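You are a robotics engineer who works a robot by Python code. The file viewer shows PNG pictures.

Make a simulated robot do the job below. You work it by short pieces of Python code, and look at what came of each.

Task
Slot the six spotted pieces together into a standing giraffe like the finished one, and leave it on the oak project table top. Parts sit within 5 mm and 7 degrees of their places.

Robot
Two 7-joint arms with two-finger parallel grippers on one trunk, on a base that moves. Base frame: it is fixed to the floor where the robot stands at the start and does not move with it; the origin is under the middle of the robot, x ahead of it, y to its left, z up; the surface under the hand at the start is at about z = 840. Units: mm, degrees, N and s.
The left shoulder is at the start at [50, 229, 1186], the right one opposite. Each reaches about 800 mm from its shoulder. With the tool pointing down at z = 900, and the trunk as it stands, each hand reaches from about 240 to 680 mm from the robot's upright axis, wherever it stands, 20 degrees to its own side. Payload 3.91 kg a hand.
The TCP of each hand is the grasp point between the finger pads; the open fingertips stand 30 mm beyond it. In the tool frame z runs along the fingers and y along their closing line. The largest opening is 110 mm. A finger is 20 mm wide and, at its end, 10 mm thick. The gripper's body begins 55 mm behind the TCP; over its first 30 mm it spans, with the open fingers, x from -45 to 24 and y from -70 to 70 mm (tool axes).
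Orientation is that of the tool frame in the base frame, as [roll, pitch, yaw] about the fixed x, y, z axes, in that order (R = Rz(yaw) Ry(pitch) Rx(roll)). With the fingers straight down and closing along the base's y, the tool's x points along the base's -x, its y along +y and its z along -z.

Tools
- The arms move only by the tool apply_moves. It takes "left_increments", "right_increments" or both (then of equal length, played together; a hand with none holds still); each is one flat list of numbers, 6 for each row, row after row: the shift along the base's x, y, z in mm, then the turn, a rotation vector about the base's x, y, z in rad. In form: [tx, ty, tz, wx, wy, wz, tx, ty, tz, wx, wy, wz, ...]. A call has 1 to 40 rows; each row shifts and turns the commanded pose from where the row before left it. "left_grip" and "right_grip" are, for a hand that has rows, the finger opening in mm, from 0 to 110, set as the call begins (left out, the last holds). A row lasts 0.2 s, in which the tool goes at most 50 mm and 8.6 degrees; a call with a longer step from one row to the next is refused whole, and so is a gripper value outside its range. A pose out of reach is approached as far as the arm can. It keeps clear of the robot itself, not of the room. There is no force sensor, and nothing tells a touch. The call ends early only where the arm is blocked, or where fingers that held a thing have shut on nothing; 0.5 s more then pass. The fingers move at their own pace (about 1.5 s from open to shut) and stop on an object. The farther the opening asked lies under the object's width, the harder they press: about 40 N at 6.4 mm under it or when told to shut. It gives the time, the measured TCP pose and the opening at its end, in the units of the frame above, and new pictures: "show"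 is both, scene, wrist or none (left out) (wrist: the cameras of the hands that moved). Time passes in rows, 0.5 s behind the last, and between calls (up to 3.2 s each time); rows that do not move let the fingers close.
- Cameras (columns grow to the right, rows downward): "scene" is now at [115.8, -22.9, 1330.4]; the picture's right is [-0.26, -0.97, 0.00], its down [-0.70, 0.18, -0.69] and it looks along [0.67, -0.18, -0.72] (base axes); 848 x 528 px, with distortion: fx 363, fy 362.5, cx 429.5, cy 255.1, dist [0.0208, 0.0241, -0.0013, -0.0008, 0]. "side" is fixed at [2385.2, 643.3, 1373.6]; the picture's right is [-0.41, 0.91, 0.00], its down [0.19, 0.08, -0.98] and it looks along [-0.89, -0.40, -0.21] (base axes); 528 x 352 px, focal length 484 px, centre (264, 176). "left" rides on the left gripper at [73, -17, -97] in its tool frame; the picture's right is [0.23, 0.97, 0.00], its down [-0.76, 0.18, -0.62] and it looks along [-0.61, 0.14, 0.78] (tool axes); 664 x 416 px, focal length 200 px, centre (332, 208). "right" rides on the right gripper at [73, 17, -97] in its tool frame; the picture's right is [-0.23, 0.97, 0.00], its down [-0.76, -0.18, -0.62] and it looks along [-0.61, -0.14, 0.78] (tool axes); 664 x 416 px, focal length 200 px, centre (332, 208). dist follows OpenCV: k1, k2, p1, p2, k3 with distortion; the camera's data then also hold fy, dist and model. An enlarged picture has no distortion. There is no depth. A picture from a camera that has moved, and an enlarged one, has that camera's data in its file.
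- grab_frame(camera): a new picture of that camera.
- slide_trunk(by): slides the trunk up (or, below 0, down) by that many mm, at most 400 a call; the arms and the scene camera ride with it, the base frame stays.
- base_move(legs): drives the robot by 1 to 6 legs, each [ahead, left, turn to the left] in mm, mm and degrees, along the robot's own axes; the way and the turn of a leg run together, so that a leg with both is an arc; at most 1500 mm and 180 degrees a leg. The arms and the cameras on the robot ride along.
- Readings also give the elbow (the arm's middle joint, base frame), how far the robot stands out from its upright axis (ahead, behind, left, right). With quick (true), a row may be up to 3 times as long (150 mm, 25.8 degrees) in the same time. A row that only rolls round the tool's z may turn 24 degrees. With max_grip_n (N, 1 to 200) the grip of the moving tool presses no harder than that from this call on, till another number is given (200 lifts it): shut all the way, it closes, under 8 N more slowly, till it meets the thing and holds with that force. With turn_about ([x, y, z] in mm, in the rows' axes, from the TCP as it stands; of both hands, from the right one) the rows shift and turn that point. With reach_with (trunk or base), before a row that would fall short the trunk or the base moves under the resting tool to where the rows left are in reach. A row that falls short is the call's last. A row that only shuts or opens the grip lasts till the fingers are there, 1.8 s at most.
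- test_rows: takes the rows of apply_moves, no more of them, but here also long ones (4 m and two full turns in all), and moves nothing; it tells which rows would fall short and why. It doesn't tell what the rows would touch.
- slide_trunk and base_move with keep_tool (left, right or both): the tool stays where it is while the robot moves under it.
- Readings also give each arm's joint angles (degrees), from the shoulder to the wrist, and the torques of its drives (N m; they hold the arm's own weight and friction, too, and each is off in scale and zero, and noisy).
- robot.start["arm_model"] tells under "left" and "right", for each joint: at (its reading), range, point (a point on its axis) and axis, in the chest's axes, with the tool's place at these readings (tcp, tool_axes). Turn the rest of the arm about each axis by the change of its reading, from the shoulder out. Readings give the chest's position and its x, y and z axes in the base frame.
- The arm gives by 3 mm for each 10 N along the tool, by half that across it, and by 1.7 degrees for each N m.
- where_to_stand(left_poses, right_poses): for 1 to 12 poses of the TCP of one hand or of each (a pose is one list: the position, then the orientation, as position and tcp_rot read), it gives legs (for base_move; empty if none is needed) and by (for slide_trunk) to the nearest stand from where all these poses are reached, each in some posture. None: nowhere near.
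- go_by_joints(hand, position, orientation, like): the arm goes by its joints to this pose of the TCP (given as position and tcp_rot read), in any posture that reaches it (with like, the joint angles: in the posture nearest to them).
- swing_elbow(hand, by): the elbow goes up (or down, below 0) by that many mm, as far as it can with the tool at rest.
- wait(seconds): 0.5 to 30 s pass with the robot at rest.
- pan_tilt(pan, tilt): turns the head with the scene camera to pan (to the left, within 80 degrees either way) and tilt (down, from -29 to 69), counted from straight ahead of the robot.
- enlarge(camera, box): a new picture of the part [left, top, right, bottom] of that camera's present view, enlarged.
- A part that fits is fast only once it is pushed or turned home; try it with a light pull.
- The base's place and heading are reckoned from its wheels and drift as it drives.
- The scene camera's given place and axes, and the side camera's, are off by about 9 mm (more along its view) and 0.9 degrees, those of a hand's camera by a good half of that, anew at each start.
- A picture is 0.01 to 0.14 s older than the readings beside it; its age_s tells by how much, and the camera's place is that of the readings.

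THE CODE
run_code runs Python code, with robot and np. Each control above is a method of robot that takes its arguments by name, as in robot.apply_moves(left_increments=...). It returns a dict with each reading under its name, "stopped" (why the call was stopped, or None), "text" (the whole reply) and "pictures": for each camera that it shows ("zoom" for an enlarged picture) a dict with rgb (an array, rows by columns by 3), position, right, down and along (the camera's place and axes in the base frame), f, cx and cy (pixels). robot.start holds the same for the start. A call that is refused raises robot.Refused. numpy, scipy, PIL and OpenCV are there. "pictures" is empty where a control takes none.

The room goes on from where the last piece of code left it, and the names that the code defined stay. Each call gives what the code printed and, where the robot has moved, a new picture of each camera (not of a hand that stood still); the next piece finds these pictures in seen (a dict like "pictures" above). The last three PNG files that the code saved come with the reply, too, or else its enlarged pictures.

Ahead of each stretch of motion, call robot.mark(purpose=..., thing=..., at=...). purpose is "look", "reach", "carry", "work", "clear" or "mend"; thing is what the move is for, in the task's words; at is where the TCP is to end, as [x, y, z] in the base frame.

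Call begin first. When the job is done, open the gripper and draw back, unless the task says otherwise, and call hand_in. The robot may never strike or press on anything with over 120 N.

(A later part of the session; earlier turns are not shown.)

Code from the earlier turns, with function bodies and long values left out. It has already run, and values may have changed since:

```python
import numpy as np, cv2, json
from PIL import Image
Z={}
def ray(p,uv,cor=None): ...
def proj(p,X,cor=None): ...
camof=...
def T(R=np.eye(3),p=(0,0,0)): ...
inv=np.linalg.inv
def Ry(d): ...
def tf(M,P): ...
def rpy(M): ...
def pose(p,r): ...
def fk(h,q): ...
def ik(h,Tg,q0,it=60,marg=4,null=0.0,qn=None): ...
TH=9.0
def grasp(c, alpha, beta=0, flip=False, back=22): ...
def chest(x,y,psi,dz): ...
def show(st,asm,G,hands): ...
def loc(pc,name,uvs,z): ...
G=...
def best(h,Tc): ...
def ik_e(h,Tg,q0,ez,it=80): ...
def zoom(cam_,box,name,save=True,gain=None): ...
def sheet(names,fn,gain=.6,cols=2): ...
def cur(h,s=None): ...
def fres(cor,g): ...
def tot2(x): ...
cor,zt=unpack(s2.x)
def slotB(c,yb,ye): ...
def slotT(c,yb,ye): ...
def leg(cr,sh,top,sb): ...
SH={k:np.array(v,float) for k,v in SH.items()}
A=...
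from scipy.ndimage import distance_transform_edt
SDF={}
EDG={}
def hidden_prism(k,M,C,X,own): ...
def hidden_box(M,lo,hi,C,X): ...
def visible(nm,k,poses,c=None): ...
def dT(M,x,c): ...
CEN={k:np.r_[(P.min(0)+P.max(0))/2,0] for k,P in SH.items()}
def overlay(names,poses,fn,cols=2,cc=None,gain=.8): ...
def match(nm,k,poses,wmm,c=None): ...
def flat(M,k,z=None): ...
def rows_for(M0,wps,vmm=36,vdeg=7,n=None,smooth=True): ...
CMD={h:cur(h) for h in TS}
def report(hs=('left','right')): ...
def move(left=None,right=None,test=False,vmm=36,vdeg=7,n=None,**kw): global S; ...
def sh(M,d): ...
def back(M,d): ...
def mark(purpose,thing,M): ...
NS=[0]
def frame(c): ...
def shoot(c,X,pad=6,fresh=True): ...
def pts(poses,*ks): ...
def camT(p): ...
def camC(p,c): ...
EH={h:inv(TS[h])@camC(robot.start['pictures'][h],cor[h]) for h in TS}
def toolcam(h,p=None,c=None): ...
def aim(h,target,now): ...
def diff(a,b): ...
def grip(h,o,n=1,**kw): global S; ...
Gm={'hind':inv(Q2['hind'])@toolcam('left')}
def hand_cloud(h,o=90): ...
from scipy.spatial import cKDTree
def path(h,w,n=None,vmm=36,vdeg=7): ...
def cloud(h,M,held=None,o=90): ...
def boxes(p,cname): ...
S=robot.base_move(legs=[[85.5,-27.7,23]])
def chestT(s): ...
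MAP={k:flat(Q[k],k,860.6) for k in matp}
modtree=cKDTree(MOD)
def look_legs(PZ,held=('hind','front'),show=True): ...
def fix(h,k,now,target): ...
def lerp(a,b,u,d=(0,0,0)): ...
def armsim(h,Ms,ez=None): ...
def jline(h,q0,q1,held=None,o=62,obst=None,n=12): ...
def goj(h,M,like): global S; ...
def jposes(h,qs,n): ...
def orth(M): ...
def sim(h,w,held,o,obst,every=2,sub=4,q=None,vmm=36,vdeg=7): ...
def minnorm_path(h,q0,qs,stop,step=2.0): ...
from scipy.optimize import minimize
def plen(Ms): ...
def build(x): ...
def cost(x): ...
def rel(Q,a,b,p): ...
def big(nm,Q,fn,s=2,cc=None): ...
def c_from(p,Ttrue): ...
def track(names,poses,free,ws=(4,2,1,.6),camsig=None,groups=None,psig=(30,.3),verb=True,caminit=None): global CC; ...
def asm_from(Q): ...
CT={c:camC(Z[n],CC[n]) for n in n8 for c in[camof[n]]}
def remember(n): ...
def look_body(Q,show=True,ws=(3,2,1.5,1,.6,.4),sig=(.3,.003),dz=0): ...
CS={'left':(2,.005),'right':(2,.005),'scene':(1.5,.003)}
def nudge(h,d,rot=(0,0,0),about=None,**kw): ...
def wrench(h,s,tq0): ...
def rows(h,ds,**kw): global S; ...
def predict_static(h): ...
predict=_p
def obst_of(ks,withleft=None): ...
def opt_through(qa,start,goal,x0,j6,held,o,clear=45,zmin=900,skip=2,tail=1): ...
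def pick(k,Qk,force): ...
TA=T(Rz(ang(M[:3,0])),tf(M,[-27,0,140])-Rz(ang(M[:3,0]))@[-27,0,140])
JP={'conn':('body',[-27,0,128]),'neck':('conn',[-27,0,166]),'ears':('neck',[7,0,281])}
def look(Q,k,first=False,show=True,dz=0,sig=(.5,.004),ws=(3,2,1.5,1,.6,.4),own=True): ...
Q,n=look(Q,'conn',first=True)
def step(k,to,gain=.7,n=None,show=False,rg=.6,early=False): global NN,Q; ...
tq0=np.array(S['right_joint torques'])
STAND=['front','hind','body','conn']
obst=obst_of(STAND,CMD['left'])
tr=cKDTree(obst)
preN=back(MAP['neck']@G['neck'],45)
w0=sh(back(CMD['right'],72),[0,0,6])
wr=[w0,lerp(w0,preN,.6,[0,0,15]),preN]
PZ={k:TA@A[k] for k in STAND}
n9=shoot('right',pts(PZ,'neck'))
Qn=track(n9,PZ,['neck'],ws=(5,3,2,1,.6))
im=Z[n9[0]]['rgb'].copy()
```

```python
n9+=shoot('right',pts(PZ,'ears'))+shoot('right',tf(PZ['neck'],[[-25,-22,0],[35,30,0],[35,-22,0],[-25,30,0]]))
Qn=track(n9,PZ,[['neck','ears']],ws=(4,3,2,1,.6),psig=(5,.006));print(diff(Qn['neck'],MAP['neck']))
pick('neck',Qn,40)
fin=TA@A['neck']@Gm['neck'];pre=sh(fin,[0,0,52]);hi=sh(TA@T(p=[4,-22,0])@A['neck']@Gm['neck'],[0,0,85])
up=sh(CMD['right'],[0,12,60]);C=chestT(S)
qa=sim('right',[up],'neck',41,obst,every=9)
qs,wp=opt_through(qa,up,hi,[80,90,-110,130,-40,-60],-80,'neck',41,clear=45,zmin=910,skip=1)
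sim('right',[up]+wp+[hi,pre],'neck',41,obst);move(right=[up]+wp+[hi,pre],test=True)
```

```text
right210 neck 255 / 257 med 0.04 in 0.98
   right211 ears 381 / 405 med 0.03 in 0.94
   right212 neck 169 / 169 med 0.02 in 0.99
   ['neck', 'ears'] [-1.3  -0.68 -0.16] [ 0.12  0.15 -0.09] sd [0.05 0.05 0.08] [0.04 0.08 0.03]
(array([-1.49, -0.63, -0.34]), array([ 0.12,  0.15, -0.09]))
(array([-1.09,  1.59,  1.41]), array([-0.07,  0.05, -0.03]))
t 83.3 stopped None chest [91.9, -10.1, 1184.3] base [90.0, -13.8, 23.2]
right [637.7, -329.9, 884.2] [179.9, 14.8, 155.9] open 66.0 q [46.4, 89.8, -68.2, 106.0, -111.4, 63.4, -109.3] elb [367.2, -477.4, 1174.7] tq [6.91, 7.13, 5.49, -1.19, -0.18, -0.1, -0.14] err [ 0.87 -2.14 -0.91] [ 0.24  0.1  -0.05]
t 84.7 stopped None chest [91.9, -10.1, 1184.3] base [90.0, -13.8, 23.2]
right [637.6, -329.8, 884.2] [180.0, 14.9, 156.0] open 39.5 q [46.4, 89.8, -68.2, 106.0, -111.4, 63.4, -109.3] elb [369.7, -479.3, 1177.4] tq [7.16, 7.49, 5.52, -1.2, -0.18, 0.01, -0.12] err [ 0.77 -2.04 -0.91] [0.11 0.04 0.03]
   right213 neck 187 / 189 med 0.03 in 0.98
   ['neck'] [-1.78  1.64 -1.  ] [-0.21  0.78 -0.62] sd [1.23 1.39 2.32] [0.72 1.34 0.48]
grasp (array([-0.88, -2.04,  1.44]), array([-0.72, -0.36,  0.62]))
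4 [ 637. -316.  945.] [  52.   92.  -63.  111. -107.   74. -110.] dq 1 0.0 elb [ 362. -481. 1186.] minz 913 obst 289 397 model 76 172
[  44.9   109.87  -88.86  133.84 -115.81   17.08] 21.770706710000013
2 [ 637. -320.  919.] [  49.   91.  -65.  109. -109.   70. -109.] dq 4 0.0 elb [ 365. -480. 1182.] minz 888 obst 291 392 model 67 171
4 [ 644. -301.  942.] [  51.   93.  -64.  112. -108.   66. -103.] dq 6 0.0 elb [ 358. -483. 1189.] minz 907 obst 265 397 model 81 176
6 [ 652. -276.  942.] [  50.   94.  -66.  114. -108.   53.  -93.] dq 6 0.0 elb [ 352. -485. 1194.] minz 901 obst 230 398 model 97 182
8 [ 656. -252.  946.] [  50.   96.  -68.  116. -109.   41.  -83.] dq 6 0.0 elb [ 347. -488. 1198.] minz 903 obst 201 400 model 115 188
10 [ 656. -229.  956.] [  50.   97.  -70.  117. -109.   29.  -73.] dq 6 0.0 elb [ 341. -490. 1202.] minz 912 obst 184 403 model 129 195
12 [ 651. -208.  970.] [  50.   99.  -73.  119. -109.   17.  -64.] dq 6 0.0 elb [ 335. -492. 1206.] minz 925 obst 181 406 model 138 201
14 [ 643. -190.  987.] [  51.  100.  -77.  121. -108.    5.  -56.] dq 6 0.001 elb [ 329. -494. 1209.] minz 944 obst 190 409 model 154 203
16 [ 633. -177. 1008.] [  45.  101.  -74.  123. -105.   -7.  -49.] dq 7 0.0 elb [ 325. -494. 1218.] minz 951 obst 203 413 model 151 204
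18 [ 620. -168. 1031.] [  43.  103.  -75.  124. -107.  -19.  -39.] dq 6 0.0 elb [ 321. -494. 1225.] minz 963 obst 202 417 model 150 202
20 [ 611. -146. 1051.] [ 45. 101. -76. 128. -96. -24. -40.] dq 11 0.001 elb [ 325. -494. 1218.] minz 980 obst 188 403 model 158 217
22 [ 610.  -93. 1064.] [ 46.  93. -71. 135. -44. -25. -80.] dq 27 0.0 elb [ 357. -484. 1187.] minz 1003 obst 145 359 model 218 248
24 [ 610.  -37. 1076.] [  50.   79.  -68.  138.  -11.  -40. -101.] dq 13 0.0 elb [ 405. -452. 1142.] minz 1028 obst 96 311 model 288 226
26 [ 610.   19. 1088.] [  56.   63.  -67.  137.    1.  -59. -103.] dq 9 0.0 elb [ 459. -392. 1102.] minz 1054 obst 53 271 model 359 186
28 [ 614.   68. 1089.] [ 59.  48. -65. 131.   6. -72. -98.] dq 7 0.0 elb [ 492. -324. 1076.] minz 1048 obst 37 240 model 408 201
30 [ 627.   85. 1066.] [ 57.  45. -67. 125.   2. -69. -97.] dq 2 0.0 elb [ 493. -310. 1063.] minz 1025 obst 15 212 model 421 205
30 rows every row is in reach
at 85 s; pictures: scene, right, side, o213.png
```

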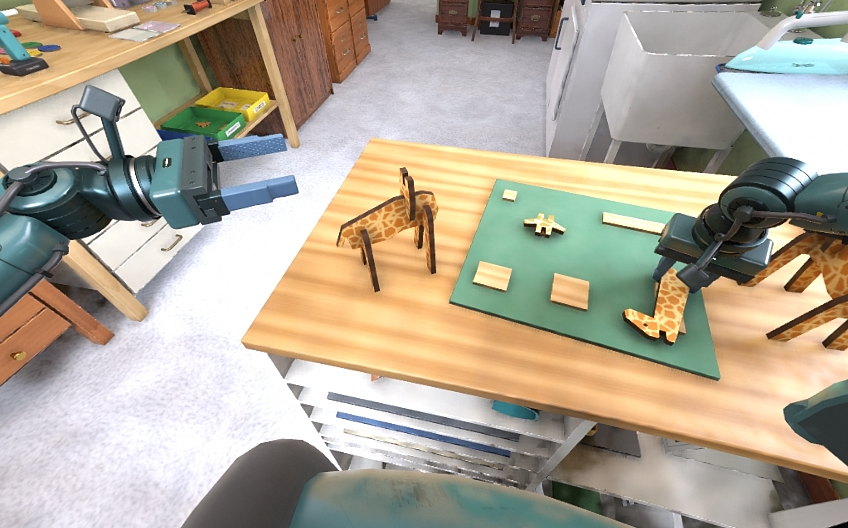

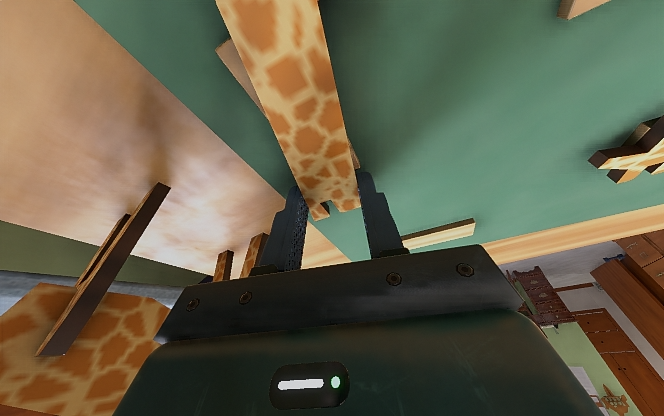

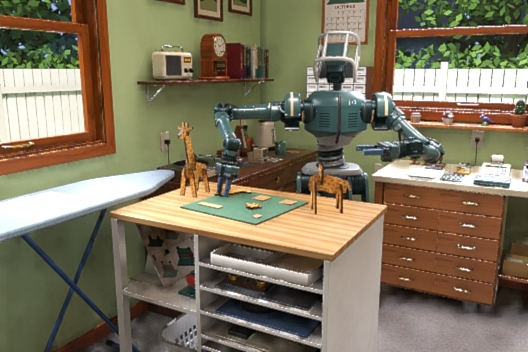

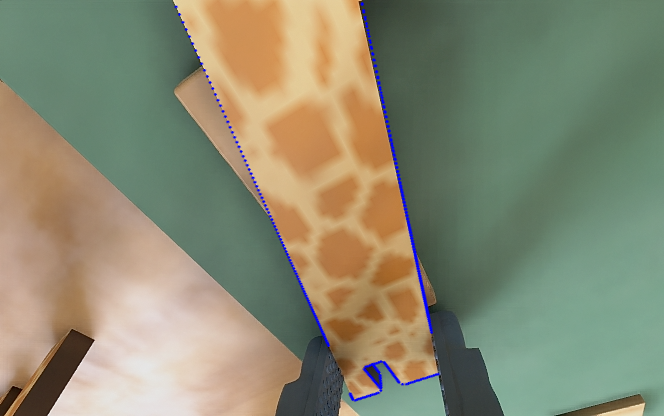

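```python
hi=sh(TA@T(p=[12,-4,0])@A['neck']@Gm['neck'],[0,0,85])
def plan_through(qa,start,goal,qg,x0,j6,held,o,clear=45,zmin=905,skip=1,tail=2):
    HC=hand_cloud('right',o)
    if held:HC=np.vstack([HC,tf(inv(Gm[held]),EDG[held][::8,:3])])
    HC=HC[::3];sg=np.sign(j6)
    def build(x):
        qs=minnorm_path('right',qa,[np.r_[x[:5],j6,x[5]]],lambda q:q[5]*sg>25,step=5)
        q2=[qs[-1]+(qg-qs[-1])*u for u in(.2,.4,.6,.8)]
        return qs,[orth(C@fk('right',q)[0]) for q in qs[2::2]],[orth(C@fk('right',q)[0]) for q in q2]+[goal]
    def cost(x):
        qs,wp,w2=build(x);Ms=[start]+wp+w2
        Xs=[tf(M,HC) for M in Ms];cl=np.array([min(tr.query(X)[0].min(),modtree.query(X)[0].min()-30) for X in Xs[skip:-tail]]);mz=np.array([X[:,2].min() for X in Xs[skip+1:-2]])
        jl=np.linalg.norm(np.diff(np.array(qs+[qg]),axis=0),axis=1).sum()/12
        return .5*plen(Ms)+jl+.3*np.maximum(0,clear-cl).sum()+.1*np.maximum(0,zmin-mz).sum()+(qs[-1][5]*sg<24)*100+.5*max(0,max(q[3] for q in qs)-132)
    x0=np.array(x0,float);r=minimize(cost,x0,method='Nelder-Mead',options=dict(maxfev=400,initial_simplex=np.r_[[x0],x0+15*np.eye(6)]));print(r.x,r.fun)
    return build(r.x)
qg,e=ik_e('right',inv(C)@hi,[59,48,-65,125,6,-70,-98],1090-C[2,3]);print(qg)
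qs,wp,w2=plan_through(qa,up,hi,qg,[60,50,-70,125,0,-95],-75,'neck',41)
sim('right',[up]+wp+w2+[pre],'neck',41,obst);move(right=[up]+wp+w2+[pre],test=True)
```

```text
[ 62.86  47.81 -67.28 127.72   8.4  -70.08 -97.27]
[ 58.57  69.09 -81.05 134.08  17.22 -95.28] 27.760187462805654
2 [ 637. -319.  920.] [  49.   91.  -65.  109. -109.   70. -109.] dq 4 0.0 elb [ 365. -480. 1182.] minz 888 obst 289 391 model 68 172
4 [ 634. -278.  941.] [  52.   91.  -63.  112. -102.   68. -109.] dq 5 0.0 elb [ 365. -479. 1183.] minz 906 obst 253 389 model 100 180
6 [ 627. -220.  942.] [  51.   89.  -63.  113.  -94.   58. -108.] dq 5 0.0 elb [ 371. -477. 1178.] minz 902 obst 205 375 model 137 191
8 [ 620. -166.  952.] [  51.   88.  -64.  115.  -85.   48. -107.] dq 5 0.0 elb [ 376. -474. 1173.] minz 909 obst 169 361 model 148 201
10 [ 614. -120.  970.] [  50.   86.  -64.  116.  -77.   38. -106.] dq 5 0.0 elb [ 382. -470. 1167.] minz 925 obst 142 348 model 166 211
12 [610. -81. 993.] [  49.   85.  -63.  118.  -69.   28. -105.] dq 5 0.0 elb [ 387. -467. 1160.] minz 949 obst 115 336 model 186 220
14 [ 611.  -53. 1018.] [  47.   83.  -62.  119.  -60.   18. -104.] dq 5 0.0 elb [ 392. -463. 1154.] minz 966 obst 101 324 model 195 220
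16 [ 616.  -34. 1042.] [  45.   81.  -61.  121.  -53.    8. -102.] dq 5 0.0 elb [ 397. -459. 1145.] minz 977 obst 89 314 model 206 218
18 [ 624.  -24. 1060.] [ 43.  79. -59. 123. -47.  -2. -98.] dq 5 0.0 elb [ 401. -455. 1137.] minz 989 obst 82 305 model 224 214
20 [ 634.  -22. 1071.] [ 45.  78. -63. 124. -39. -14. -96.] dq 5 0.0 elb [ 407. -450. 1132.] minz 1000 obst 80 295 model 242 212
22 [ 646.  -21. 1074.] [ 48.  75. -66. 126. -26. -25. -98.] dq 7 0.001 elb [ 416. -441. 1127.] minz 1011 obst 79 284 model 261 209
24 [ 655.    3. 1091.] [ 51.  68. -65. 127. -17. -38. -97.] dq 7 0.001 elb [ 440. -414. 1106.] minz 1038 obst 73 255 model 304 189
26 [ 653.   36. 1100.] [ 56.  58. -65. 127.  -6. -53. -98.] dq 8 0.001 elb [ 469. -373. 1090.] minz 1056 obst 60 233 model 362 183
28 [ 633.   70. 1093.] [ 60.  48. -65. 127.   8. -69. -99.] dq 7 0.001 elb [ 494. -323. 1081.] minz 1052 obst 41 228 model 404 203
30 [ 627.   85. 1066.] [ 57.  45. -67. 125.   2. -69. -97.] dq 2 0.0 elb [ 493. -310. 1064.] minz 1025 obst 15 212 model 421 205
30 rows every row is in reach
at 85 s; pictures: scene, side
```

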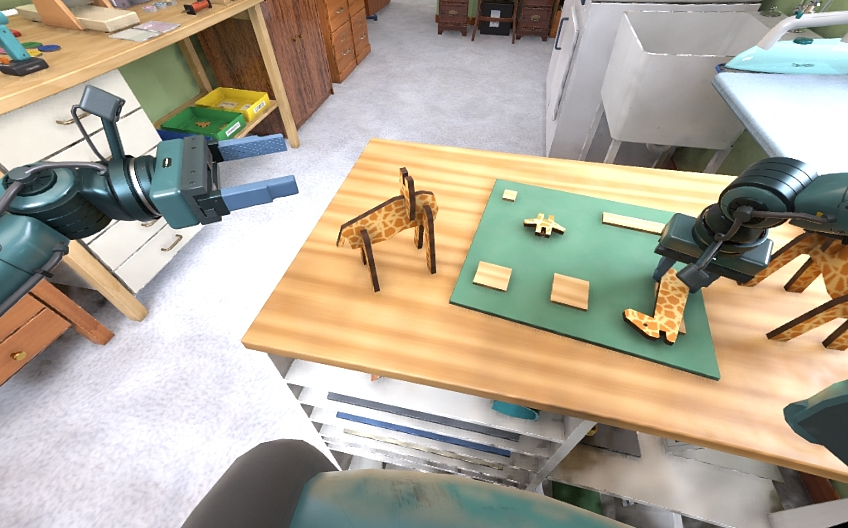

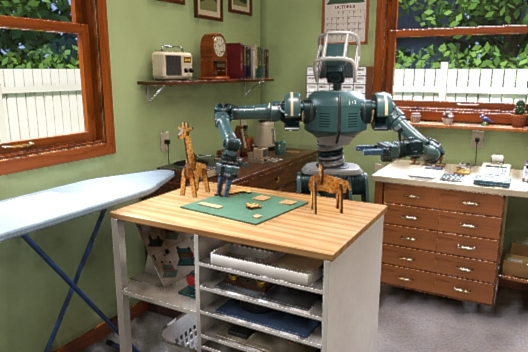

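```python
mark('carry','neck and head',fin)
move(right=[up]+wp)
PZ={k:Q[k] for k in STAND};PZ['ears']=MAP['ears'];t_=toolcam('right');PZ['neck']=t_@inv(Gm['neck'])
n=shoot('right',pts(PZ,'neck'))+shoot('right',tf(PZ['neck'],[[-25,-22,0],[35,30,0],[35,-22,0],[-25,30,0]]))+shoot('scene',pts(PZ,'neck'))+shoot('left',pts(PZ,'neck'))+shoot('scene',pts(PZ,*STAND))+shoot('left',pts(PZ,'conn','front'))
P=track(n,PZ,[STAND,'neck'],ws=(5,4,3,2,1,.6),camsig=CS,groups=list(PZ),verb=False,caminit={c:CT[c] for c in('left','scene')},psig=[(.3,.003),(4,.03)])
g=inv(P['neck'])@toolcam('right',Z[n[0]],CC[n[0]]);d=diff(g,Gm['neck']);print('slip',d,diff(g,G['neck']))
overlay(n[:4],P,'o%d.png'%NS[0],cc=CC)
if S['right_joint angles'][5]<-12 and not S['stopped'] and np.abs(d[0]).max()<2.5 and np.abs(d[1]).max()<2.5 and S['right_opening']>37:
    Gm['neck']=g;fin=TA@A['neck']@g;pre=sh(fin,[0,0,53])
    move(right=w2+[pre],vmm=25)
    Q,NN=look(P,'neck',first=True)
```

```text
t 89.9 stopped None chest [91.9, -10.2, 1185.3] base [90.0, -13.8, 23.2]
right [646.5, -28.1, 1068.4] [98.3, -70.4, 130.3] open 39.5 q [34.6, 74.2, -51.7, 125.8, -24.7, -22.9, -103.1] elb [406.6, -445.1, 1111.4] tq [9.29, 5.12, 5.61, 0.41, -0.26, -0.1, -0.18] err [ 0.82 -3.16 -2.29] [-0.02 -0.12 -0.19]
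slip (array([0.16, 0.06, 0.5 ]), array([ 0.41,  0.03, -0.18])) (array([-0.72, -1.98,  1.94]), array([-0.31, -0.33,  0.44]))
t 92.3 stopped None chest [91.9, -10.2, 1185.3] base [90.0, -13.8, 23.2]
right [628.3, 83.6, 1065.4] [-141.4, -70.7, -7.0] open 39.5 q [48.1, 41.9, -57.7, 125.4, 0.4, -68.2, -104.2] elb [475.8, -305.6, 1031.3] tq [11.89, 0.97, 5.37, 0.7, -0.59, 0.86, -0.18] err [ 1.56 -1.29 -1.59] [-0.1  -0.06  0.1 ]
front in assembly frame [ 0.14 -0.37 -0.17] [-0.17 -0.07  0.07]
conn in assembly frame [-0.01  0.22 -0.21] [-0.01  0.06 -0.09]
neck in assembly frame [ 1.94  0.91 52.3 ] [-1.04 -0.23 -2.06]
neck vs conn (array([ 1.86,  0.68, 52.51]), array([-1.02, -0.29, -1.97])) slip (array([ 1.15, -0.03,  0.18]), array([ 0.84,  2.25, -0.19]))
at 92 s; pictures: scene, right, side, o219.png, o226.png
```

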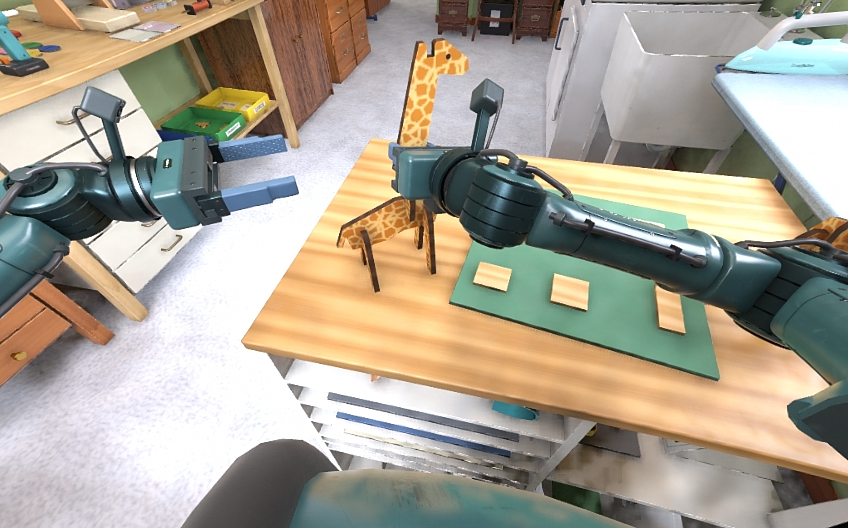

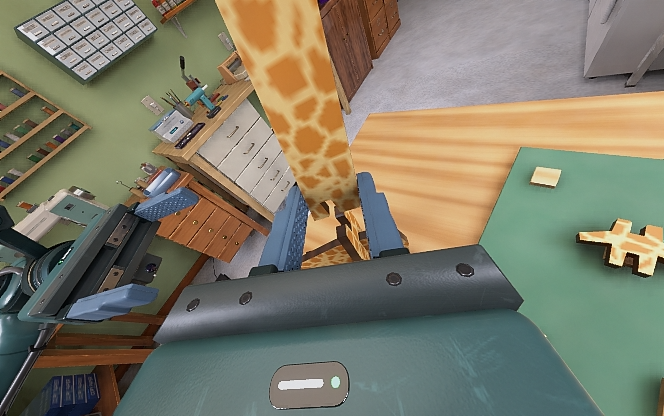

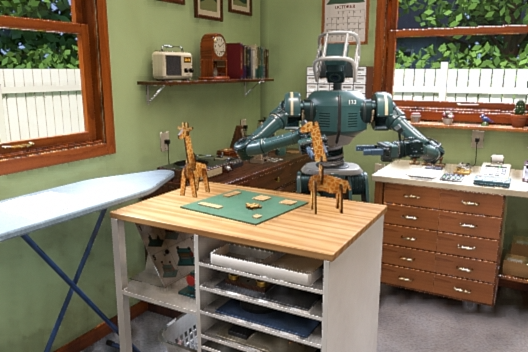

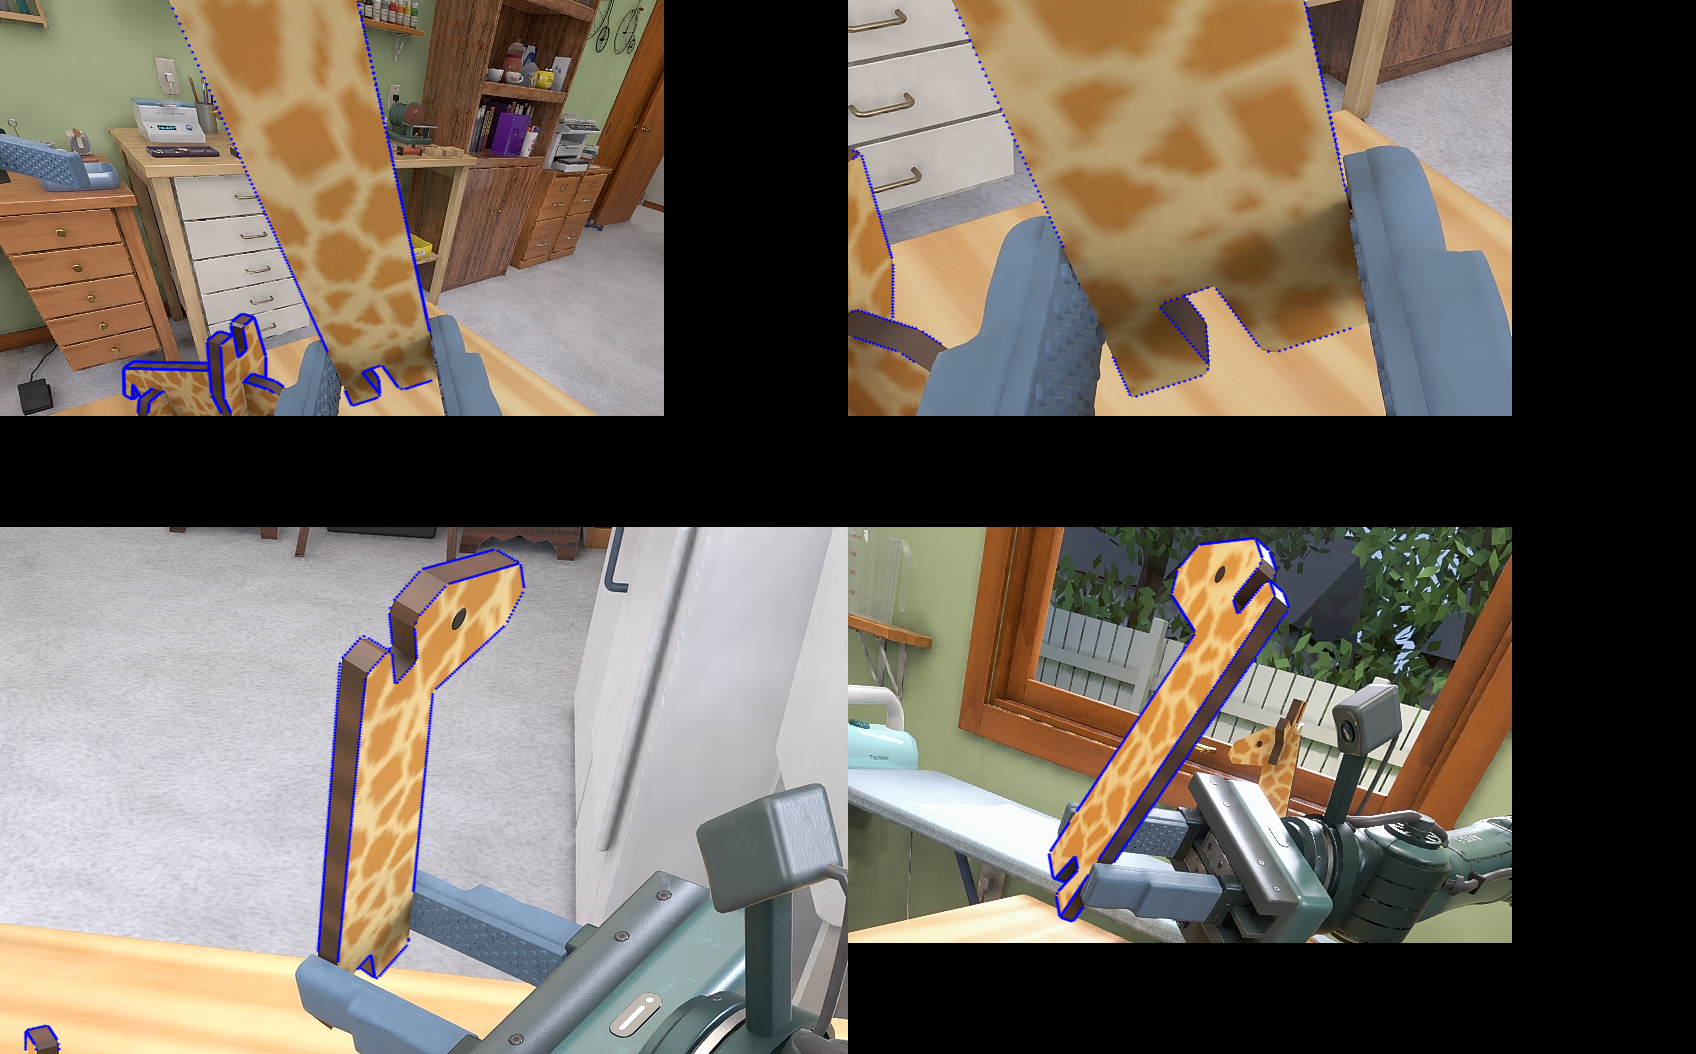

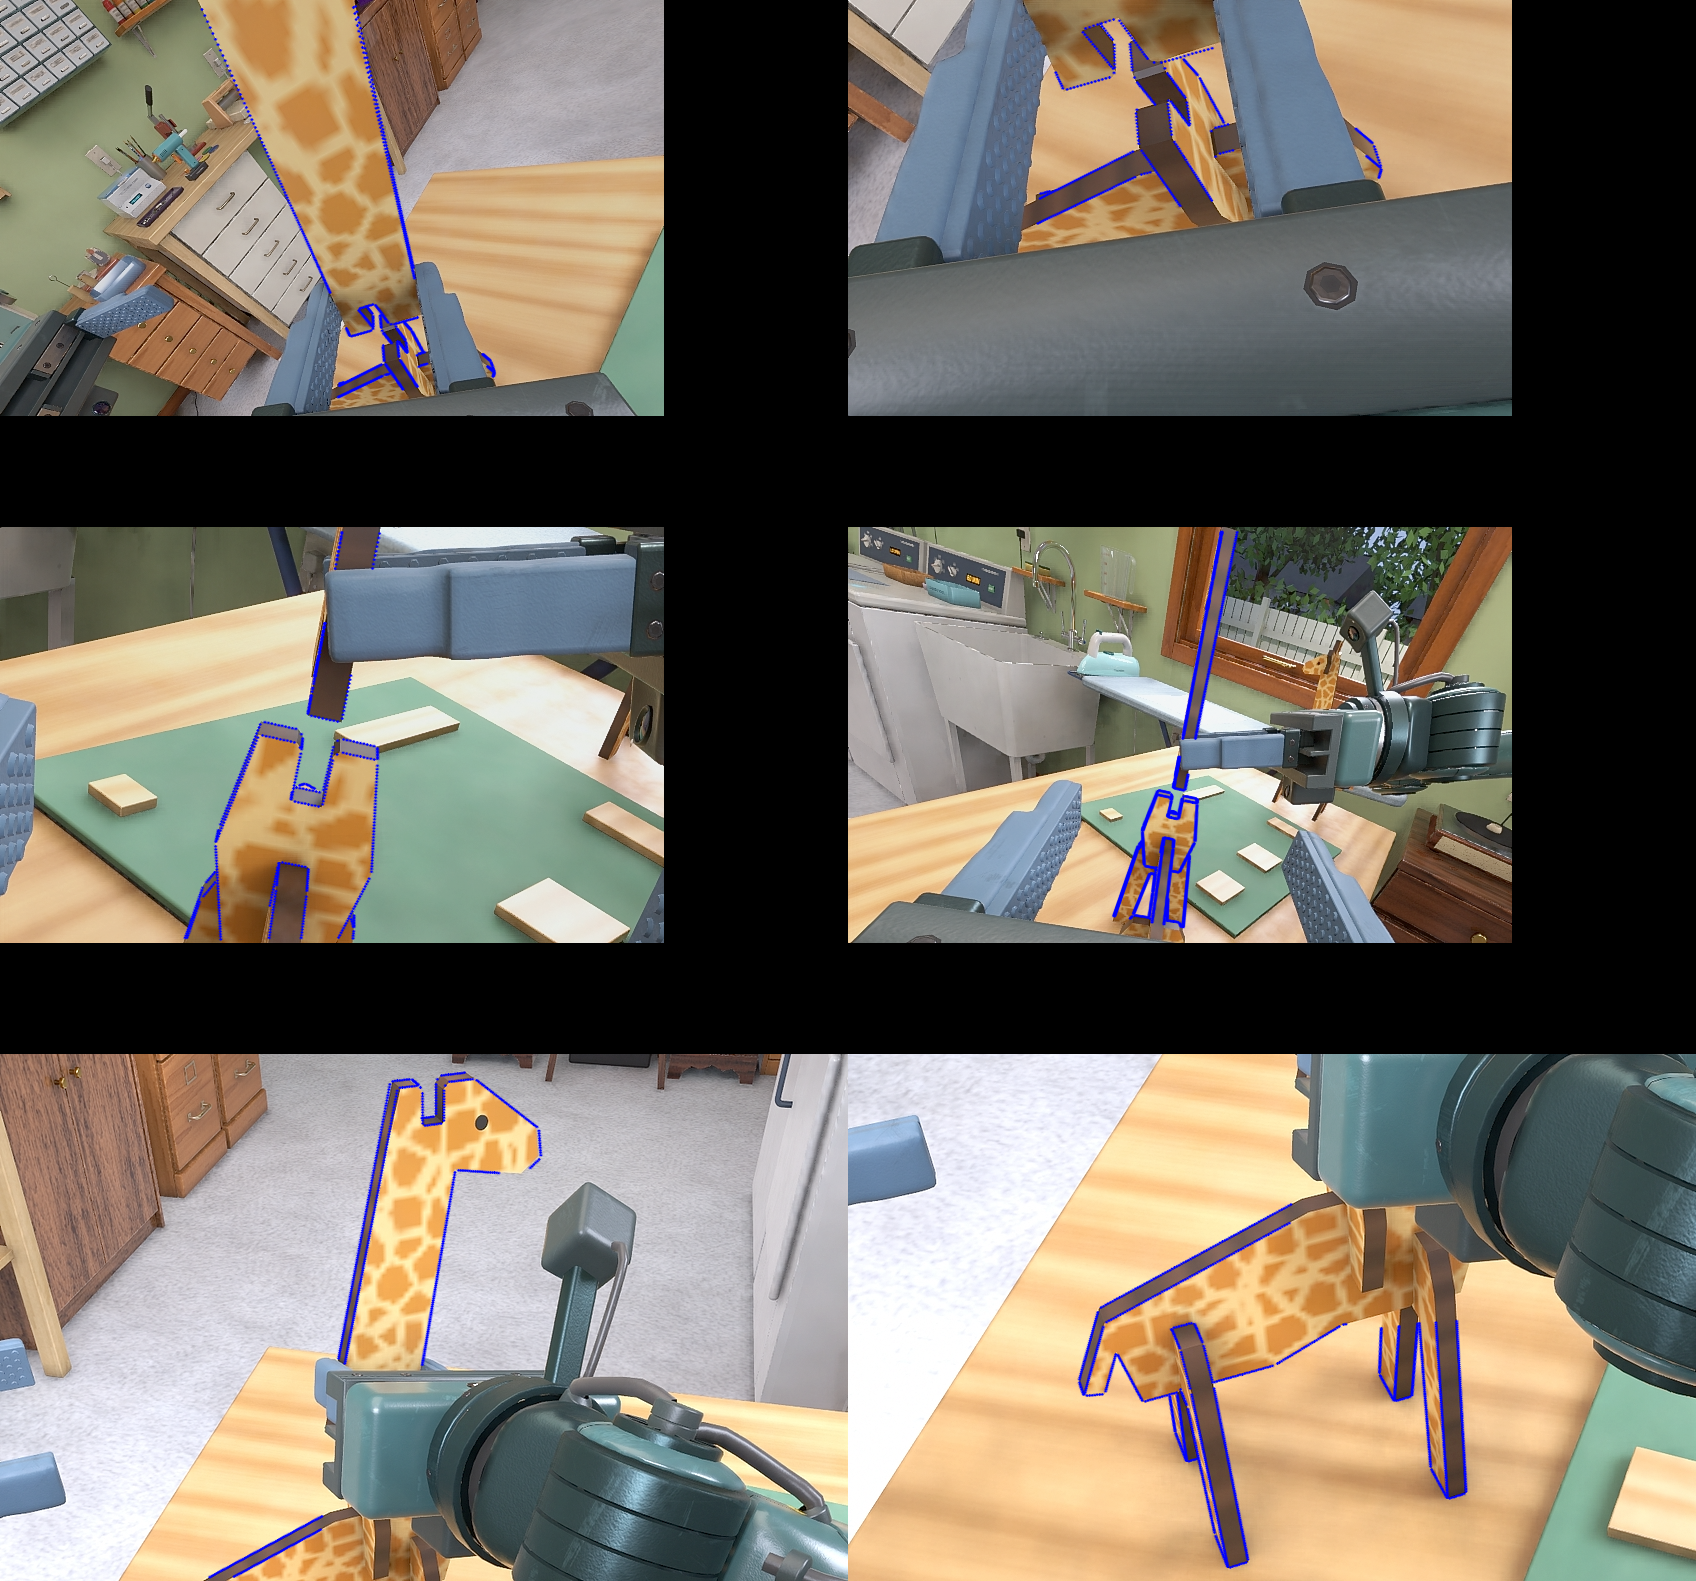

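```python
_visible=visible
def visible(nm,k,poses,c=None):
    a,b=_visible(nm,k,poses,c);p=Z[nm];C_,_=ray(p,(0,0),cor[camof[nm]] if c is None else c);E=EDG[k][a];v=tf(inv(poses[k]),C_)-E[:,:3];v/=np.linalg.norm(v,axis=1)[:,None]
    f1=(v*E[:,6:9]).sum(1);f2=(v*E[:,9:12]).sum(1)
    return a[~((E[:,5]!=1)&(f1>0)&(f1<.09)&(f2<0))],b
nprev=n
na=shoot('right',tf(Q['neck'],[[-25,-22,0],[35,30,0],[35,-22,0],[-25,30,0]]))+shoot('left',pts(Q,'neck'))+shoot('scene',tf(Q['neck'],[[10,80,0],[90,135,0],[90,80,0],[10,135,0]]))
for vx in (19,20):
    SH['neck'][8,0]=vx
    P_=SH['neck'];N=len(P_);E=[];nr=[]
    for i in range(N):
        t=P_[(i+1)%N]-P_[i];t=t/np.linalg.norm(t);nr.append(np.array([-t[1],t[0],0]))
    for i in range(N):
        a,b=P_[i],P_[(i+1)%N];L=np.linalg.norm(b-a);t=(b-a)/L
        for s_ in np.arange(1,L-.9,1.0):
            for zz in(1,-1):E.append(np.r_[a+s_*t,zz*TH/2,t,0,0,0,zz,nr[i]])
        for zz in np.arange(-3.5,3.6,1):E.append(np.r_[a,zz,0,0,1,nr[i-1],nr[i]])
    EDG['neck']=np.array(E)
    PZ=dict(Q);M=toolcam('right')@inv(Gm['neck']);M[:3,3]=Q['neck'][:3,3];PZ['neck']=M
    P2=track(NN+na,PZ,[['front','hind','body'],'conn','neck'],ws=(2,1.5,1,.6,.4),camsig=CS,groups=list(PZ),verb=(vx==20),caminit=dict(CT,right=M@Gm['neck']@EH['right']),psig=[(.3,.003),(.3,.003),(3,.015)])
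    print(vx,rel(P2,'neck','conn',JP['neck'][1]),'slip',diff(inv(P2['neck'])@toolcam('right',Z[NN[0]],CC[NN[0]]),Gm['neck']))
overlay(na+[NN[2]],P2,'o%d.png'%NS[0],cc=CC)
```

```text
19 (array([ 1.76,  1.16, 52.41]), array([-0.39, -0.11,  0.23])) slip (array([0.37, 0.66, 0.68]), array([ 0.02,  0.06, -0.09]))
   right220 hind 5 / 5 med 0.07 in 1.00
   right220 body 121 / 124 med 0.05 in 0.94
   right220 conn 182 / 184 med 0.07 in 0.97
   right220 neck 163 / 194 med 0.07 in 0.82
   right221 hind 5 / 5 med 0.02 in 1.00
   right221 body 139 / 152 med 0.04 in 0.90
   right221 conn 183 / 184 med 0.03 in 0.99
   right221 neck 93 / 96 med 0.13 in 0.81
   left222 front 24 / 30 med 0.08 in 0.60
   left222 body 68 / 68 med 0.04 in 1.00
   left222 conn 193 / 200 med 0.05 in 0.94
   left222 ears 12 / 12 med 0.12 in 1.00
   left222 neck 74 / 77 med 0.05 in 0.83
   left223 front 192 / 206 med 0.31 in 0.68
   left223 hind 25 / 27 med 0.10 in 0.93
   left223 body 176 / 178 med 0.12 in 0.99
   left223 conn 204 / 227 med 0.15 in 0.85
   left223 ears 12 / 12 med 1.24 in 0.67
   left223 neck 285 / 307 med 0.12 in 0.88
   scene224 body 122 / 122 med 0.03 in 1.00
   scene224 neck 418 / 422 med 0.13 in 0.90
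   scene225 front 447 / 470 med 0.05 in 0.93
   scene225 hind 404 / 416 med 0.06 in 0.94
   scene225 body 364 / 371 med 0.03 in 0.98
   right227 conn 52 / 53 med 0.03 in 0.98
   right227 neck 116 / 139 med 0.11 in 0.73
   left228 conn 37 / 38 med 0.06 in 0.92
   left228 neck 285 / 309 med 0.07 in 0.83
   scene229 neck 258 / 269 med 0.10 in 0.79
   ['front', 'hind', 'body'] [ 0.01 -0.   -0.08] [-0.02 -0.02  0.02] sd [0.22 0.23 0.22] [0.1  0.1  0.09]
   ['conn'] [-0.12  0.06 -0.  ] [-0.01 -0.04 -0.01] sd [0.22 0.22 0.22] [0.14 0.13 0.14]
   ['neck'] [-0.12  0.68  0.23] [-0.47  0.28 -0.81] sd [0.35 0.33 0.26] [0.11 0.13 0.23]
   ('left', 92.3) [ 2.04 -1.1   0.82] [-0.32  0.17  0.09] sd [0.61 0.53 0.64] [0.07 0.1  0.12]
   ('right', 92.3) [ 0.63 -3.11  0.55] [-0.28 -0.04  0.11] sd [0.56 0.53 0.71] [0.13 0.16 0.13]
   ('scene', 92.3) [-0.1  -0.4   1.69] [ 0.16 -0.05  0.05] sd [0.85 0.91 0.35] [0.09 0.08 0.1 ]
20 (array([ 1.62,  1.01, 52.6 ]), array([-0.48, -0.35, -0.54])) slip (array([1.07, 0.63, 0.79]), array([ 0.2 ,  0.86, -0.38]))
at 92 s; pictures: o229.png
```

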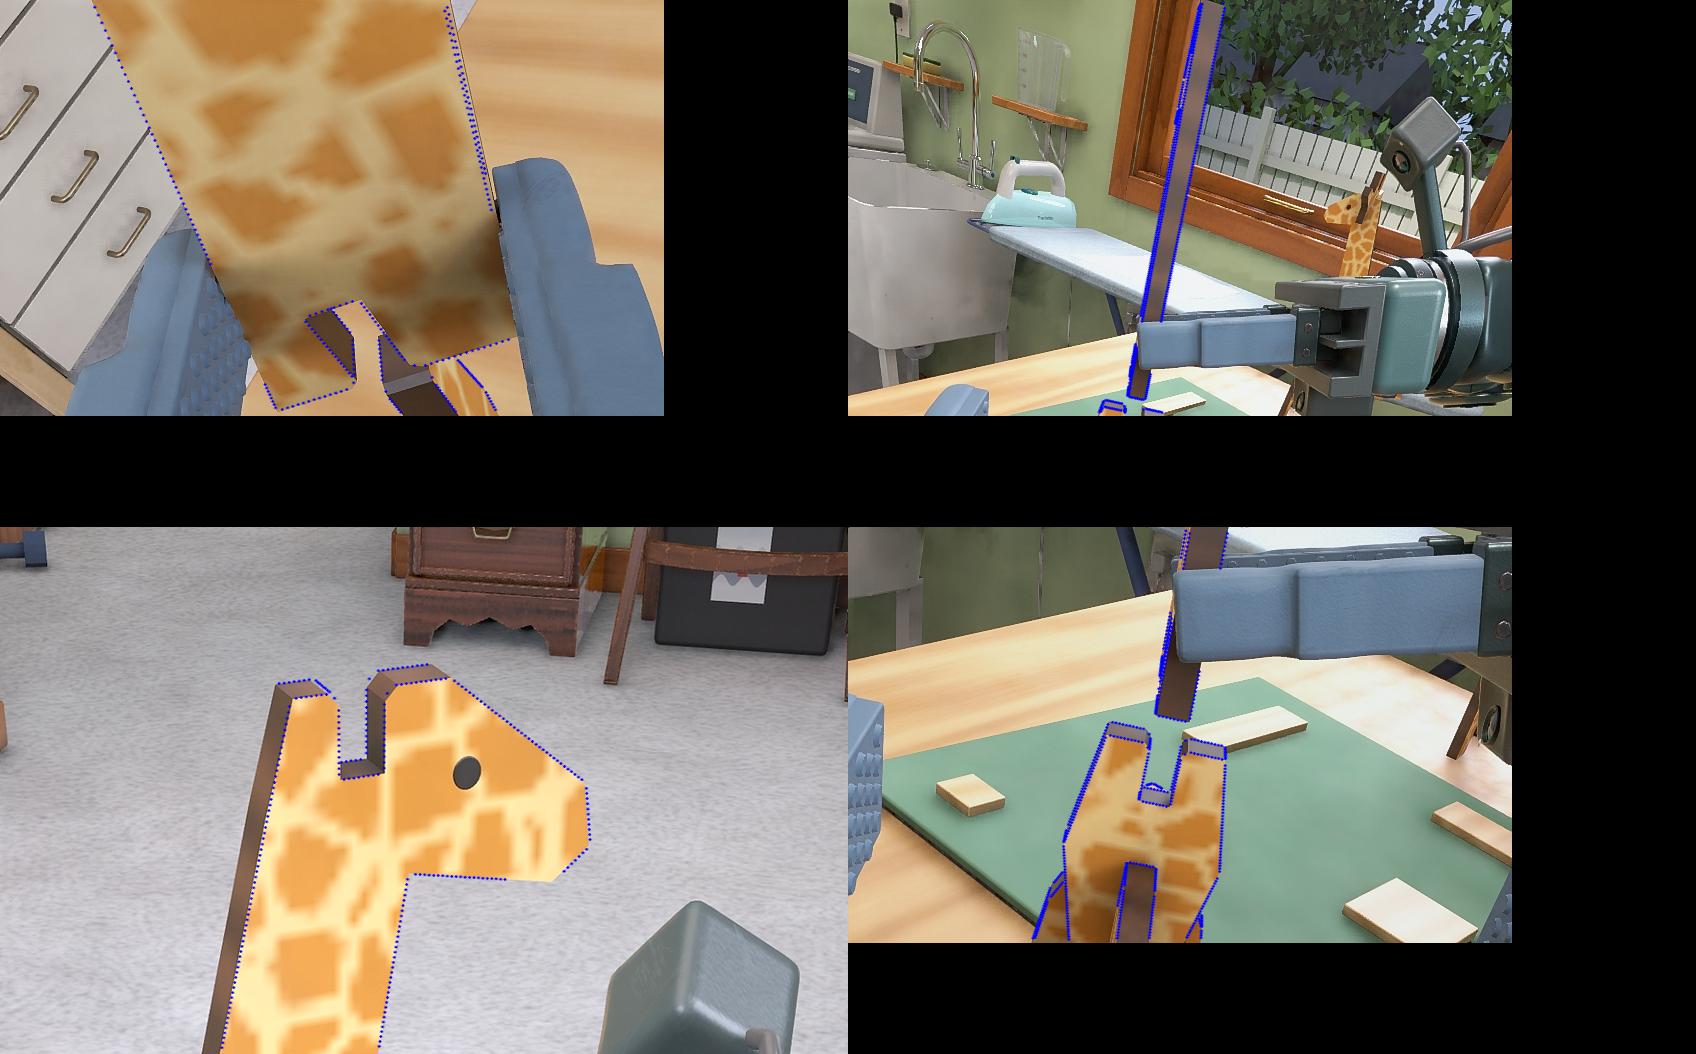

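```python
def rebuild(k):
    P_=SH[k];N=len(P_);E=[];nr=[]
    lo=P_.min(0)-6;n_=((P_.max(0)+6-lo)*5).astype(int);m=np.zeros((n_[1],n_[0]),np.uint8);cv2.fillPoly(m,[np.round((P_-lo)*5).astype(np.int32)],1);SDF[k]=(lo,(distance_transform_edt(1-m)-distance_transform_edt(m))/5)
    for i in range(N):
        t=P_[(i+1)%N]-P_[i];t=t/np.linalg.norm(t);nr.append(np.array([-t[1],t[0],0]))
    for i in range(N):
        a,b=P_[i],P_[(i+1)%N];L=np.linalg.norm(b-a);t=(b-a)/L
        for s_ in np.arange(1,L-.9,1.0):
            for zz in(1,-1):E.append(np.r_[a+s_*t,zz*TH/2,t,0,0,0,zz,nr[i]])
        for zz in np.arange(-3.5,3.6,1):E.append(np.r_[a,zz,0,0,1,nr[i-1],nr[i]])
    EDG[k]=np.array(E)
SH['neck'][8]=(19,130);SH['neck'][9]=(27,130);SH['neck'][10]=(29.4,127);SH['neck'][13]=(38.6,127);SH['neck'][14]=(41,130);rebuild('neck')
def track_att(names,poses,free,k,ws,caminit,psig):
    p0=dict(poses);free=[[f] if isinstance(f,str) else f for f in free];cs=sorted({camof[n] for n in names});one={camof[n]:n for n in names}
    x=np.zeros(6*(len(free)+len(cs)+1));cen=[np.mean([tf(p0[j],CEN[j]) for j in g],0) for g in free];o=6*len(free)
    for i,c in enumerate(cs):x[o+6*i:o+6*i+6]=c_from(Z[one[c]],caminit[c])-cor[c]
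    sg=np.concatenate([np.repeat(p_,3) for p_ in psig]+[np.repeat(CS[c],3) for c in cs]+[np.repeat((.12,.002),3)]);Tck=inv(Gm[k]@EH['right'])
    def state(x):
        ps=dict(p0)
        for i,g in enumerate(free):
            for j in g:ps[j]=dT(p0[j],x[6*i:6*i+6],cen[i])
        cc={c:cor[c]+x[o+6*i:o+6*i+6] for i,c in enumerate(cs)}
        ps[k]=camC(Z[one['right']],cc['right'])@Tck@dT(np.eye(4),x[-6:],np.zeros(3))
        return ps,{n:cc[camof[n]] for n in names}
    for w in ws:
        for rep in range(2):
            ps,cc=state(x);Ms=[m for n in names for j in ps for m in [match(n,j,ps,min(w,.5) if (j==k and camof[n]=='right') else w,cc[n])] if m and len(m['P'])>3]
            def raw(x):
                ps,cc=state(x);return [((proj(Z[m['nm']],tf(ps[m['k']],m['P']),cc[m['nm']])-m['uv'])*m['n']).sum(1)*m['mm'] for m in Ms]
            wt=np.concatenate([m['wt']/(.08**2+(.5*m['mm'])**2)/12 for m in Ms]);sc=np.concatenate([np.maximum(w/4,.7*m['mm']) for m in Ms])
            for it in range(4):
                r=np.concatenate(raw(x));J=np.array([(np.concatenate(raw(x+np.eye(len(x))[i]*1e-4))-r)/1e-4 for i in range(len(x))]).T if it==0 else J
                ww=wt/(1+(r/sc)**2)**(1 if it<3 else 2);Hh=J.T@(J*ww[:,None])+np.diag(1/sg**2);x=x-np.linalg.solve(Hh,J.T@(ww*r)+x/sg**2)
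    ps,cc=state(x)
    bad=[(m['nm'],m['k'],round(float(np.median(np.abs(r))),2)) for m,r in zip(Ms,raw(x)) if m['tot']>80 and (np.sum(np.abs(r)<np.maximum(.25,m['mm']))/m['tot']<.5 or np.median(np.abs(r))>max(.12,.5*np.median(m['mm'])))]
    if bad:print('weak fits',bad)
    global CC;CC=cc
    return ps
def look(Q,k,first=False,show=True,dz=0,sig=(.4,.004),ws=(3,2,1.5,1,.6,.4),init=None):
    par,jp=JP[k];PZ={j:Q[j] for j in STAND};PZ.update({j:MAP[j] for j in('ears',) if j not in STAND and j!=k})
    tr_=init if init is not None else sh(predict('right'),[0,0,dz]);PZ[k]=tr_@inv(Gm[k])
    jbox=tf(TA,np.array(jp)+[[a,b,c_] for a in(-25,25) for b in(-25,25) for c_ in(-25,55)])
    n=shoot('right',jbox)+shoot('right',np.vstack([pts(PZ,k),jbox]))+shoot('left',jbox)+shoot('left',pts(PZ,k,par))+shoot('scene',np.vstack([pts(PZ,k),jbox]))+shoot('scene',pts(PZ,*STAND))+shoot('left',pts(PZ,'front','conn'))
    if k!='ears':n+=shoot('right',pts(PZ,'ears'))
    Q=track_att(n,PZ,[[j for j in STAND if j!=par],par],k,ws,dict(CT,right=tr_@EH['right']),[sig,sig])
    for j in ['front',par,k]:
        M=inv(TA)@Q[j]@inv(A[j]);print(j,'in assembly frame',tf(M,A[j][:3,3])-A[j][:3,3],rpy(M))
    print(k,'vs',par,rel(Q,k,par,jp),'slip',diff(inv(Q[k])@toolcam('right',Z[n[0]],CC[n[0]]),Gm[k]))
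    remember(n)
    if show:overlay(n[:6],Q,'o%d.png'%NS[0],cc=CC)
    return Q,n
M=toolcam('right')@inv(Gm['neck']);M[:3,3]=P2['neck'][:3,3]
Q,NN=look(P2,'neck',init=M@Gm['neck'])
```

```text
weak fits [('right237', 'ears', 0.06)]
front in assembly frame [-0.62 -0.13 -0.38] [-0.08  0.05  0.08]
conn in assembly frame [-0.35  0.16 -0.47] [-0.04  0.04  0.07]
neck in assembly frame [ 1.56  1.4  51.87] [-0.34  0.1   0.39]
neck vs conn (array([ 1.85,  1.18, 52.34]), array([-0.31,  0.05,  0.32])) slip (array([ 0.02, -0.1 ,  0.11]), array([ 0.03,  0.04, -0.05]))
at 92 s; pictures: o237.png
```

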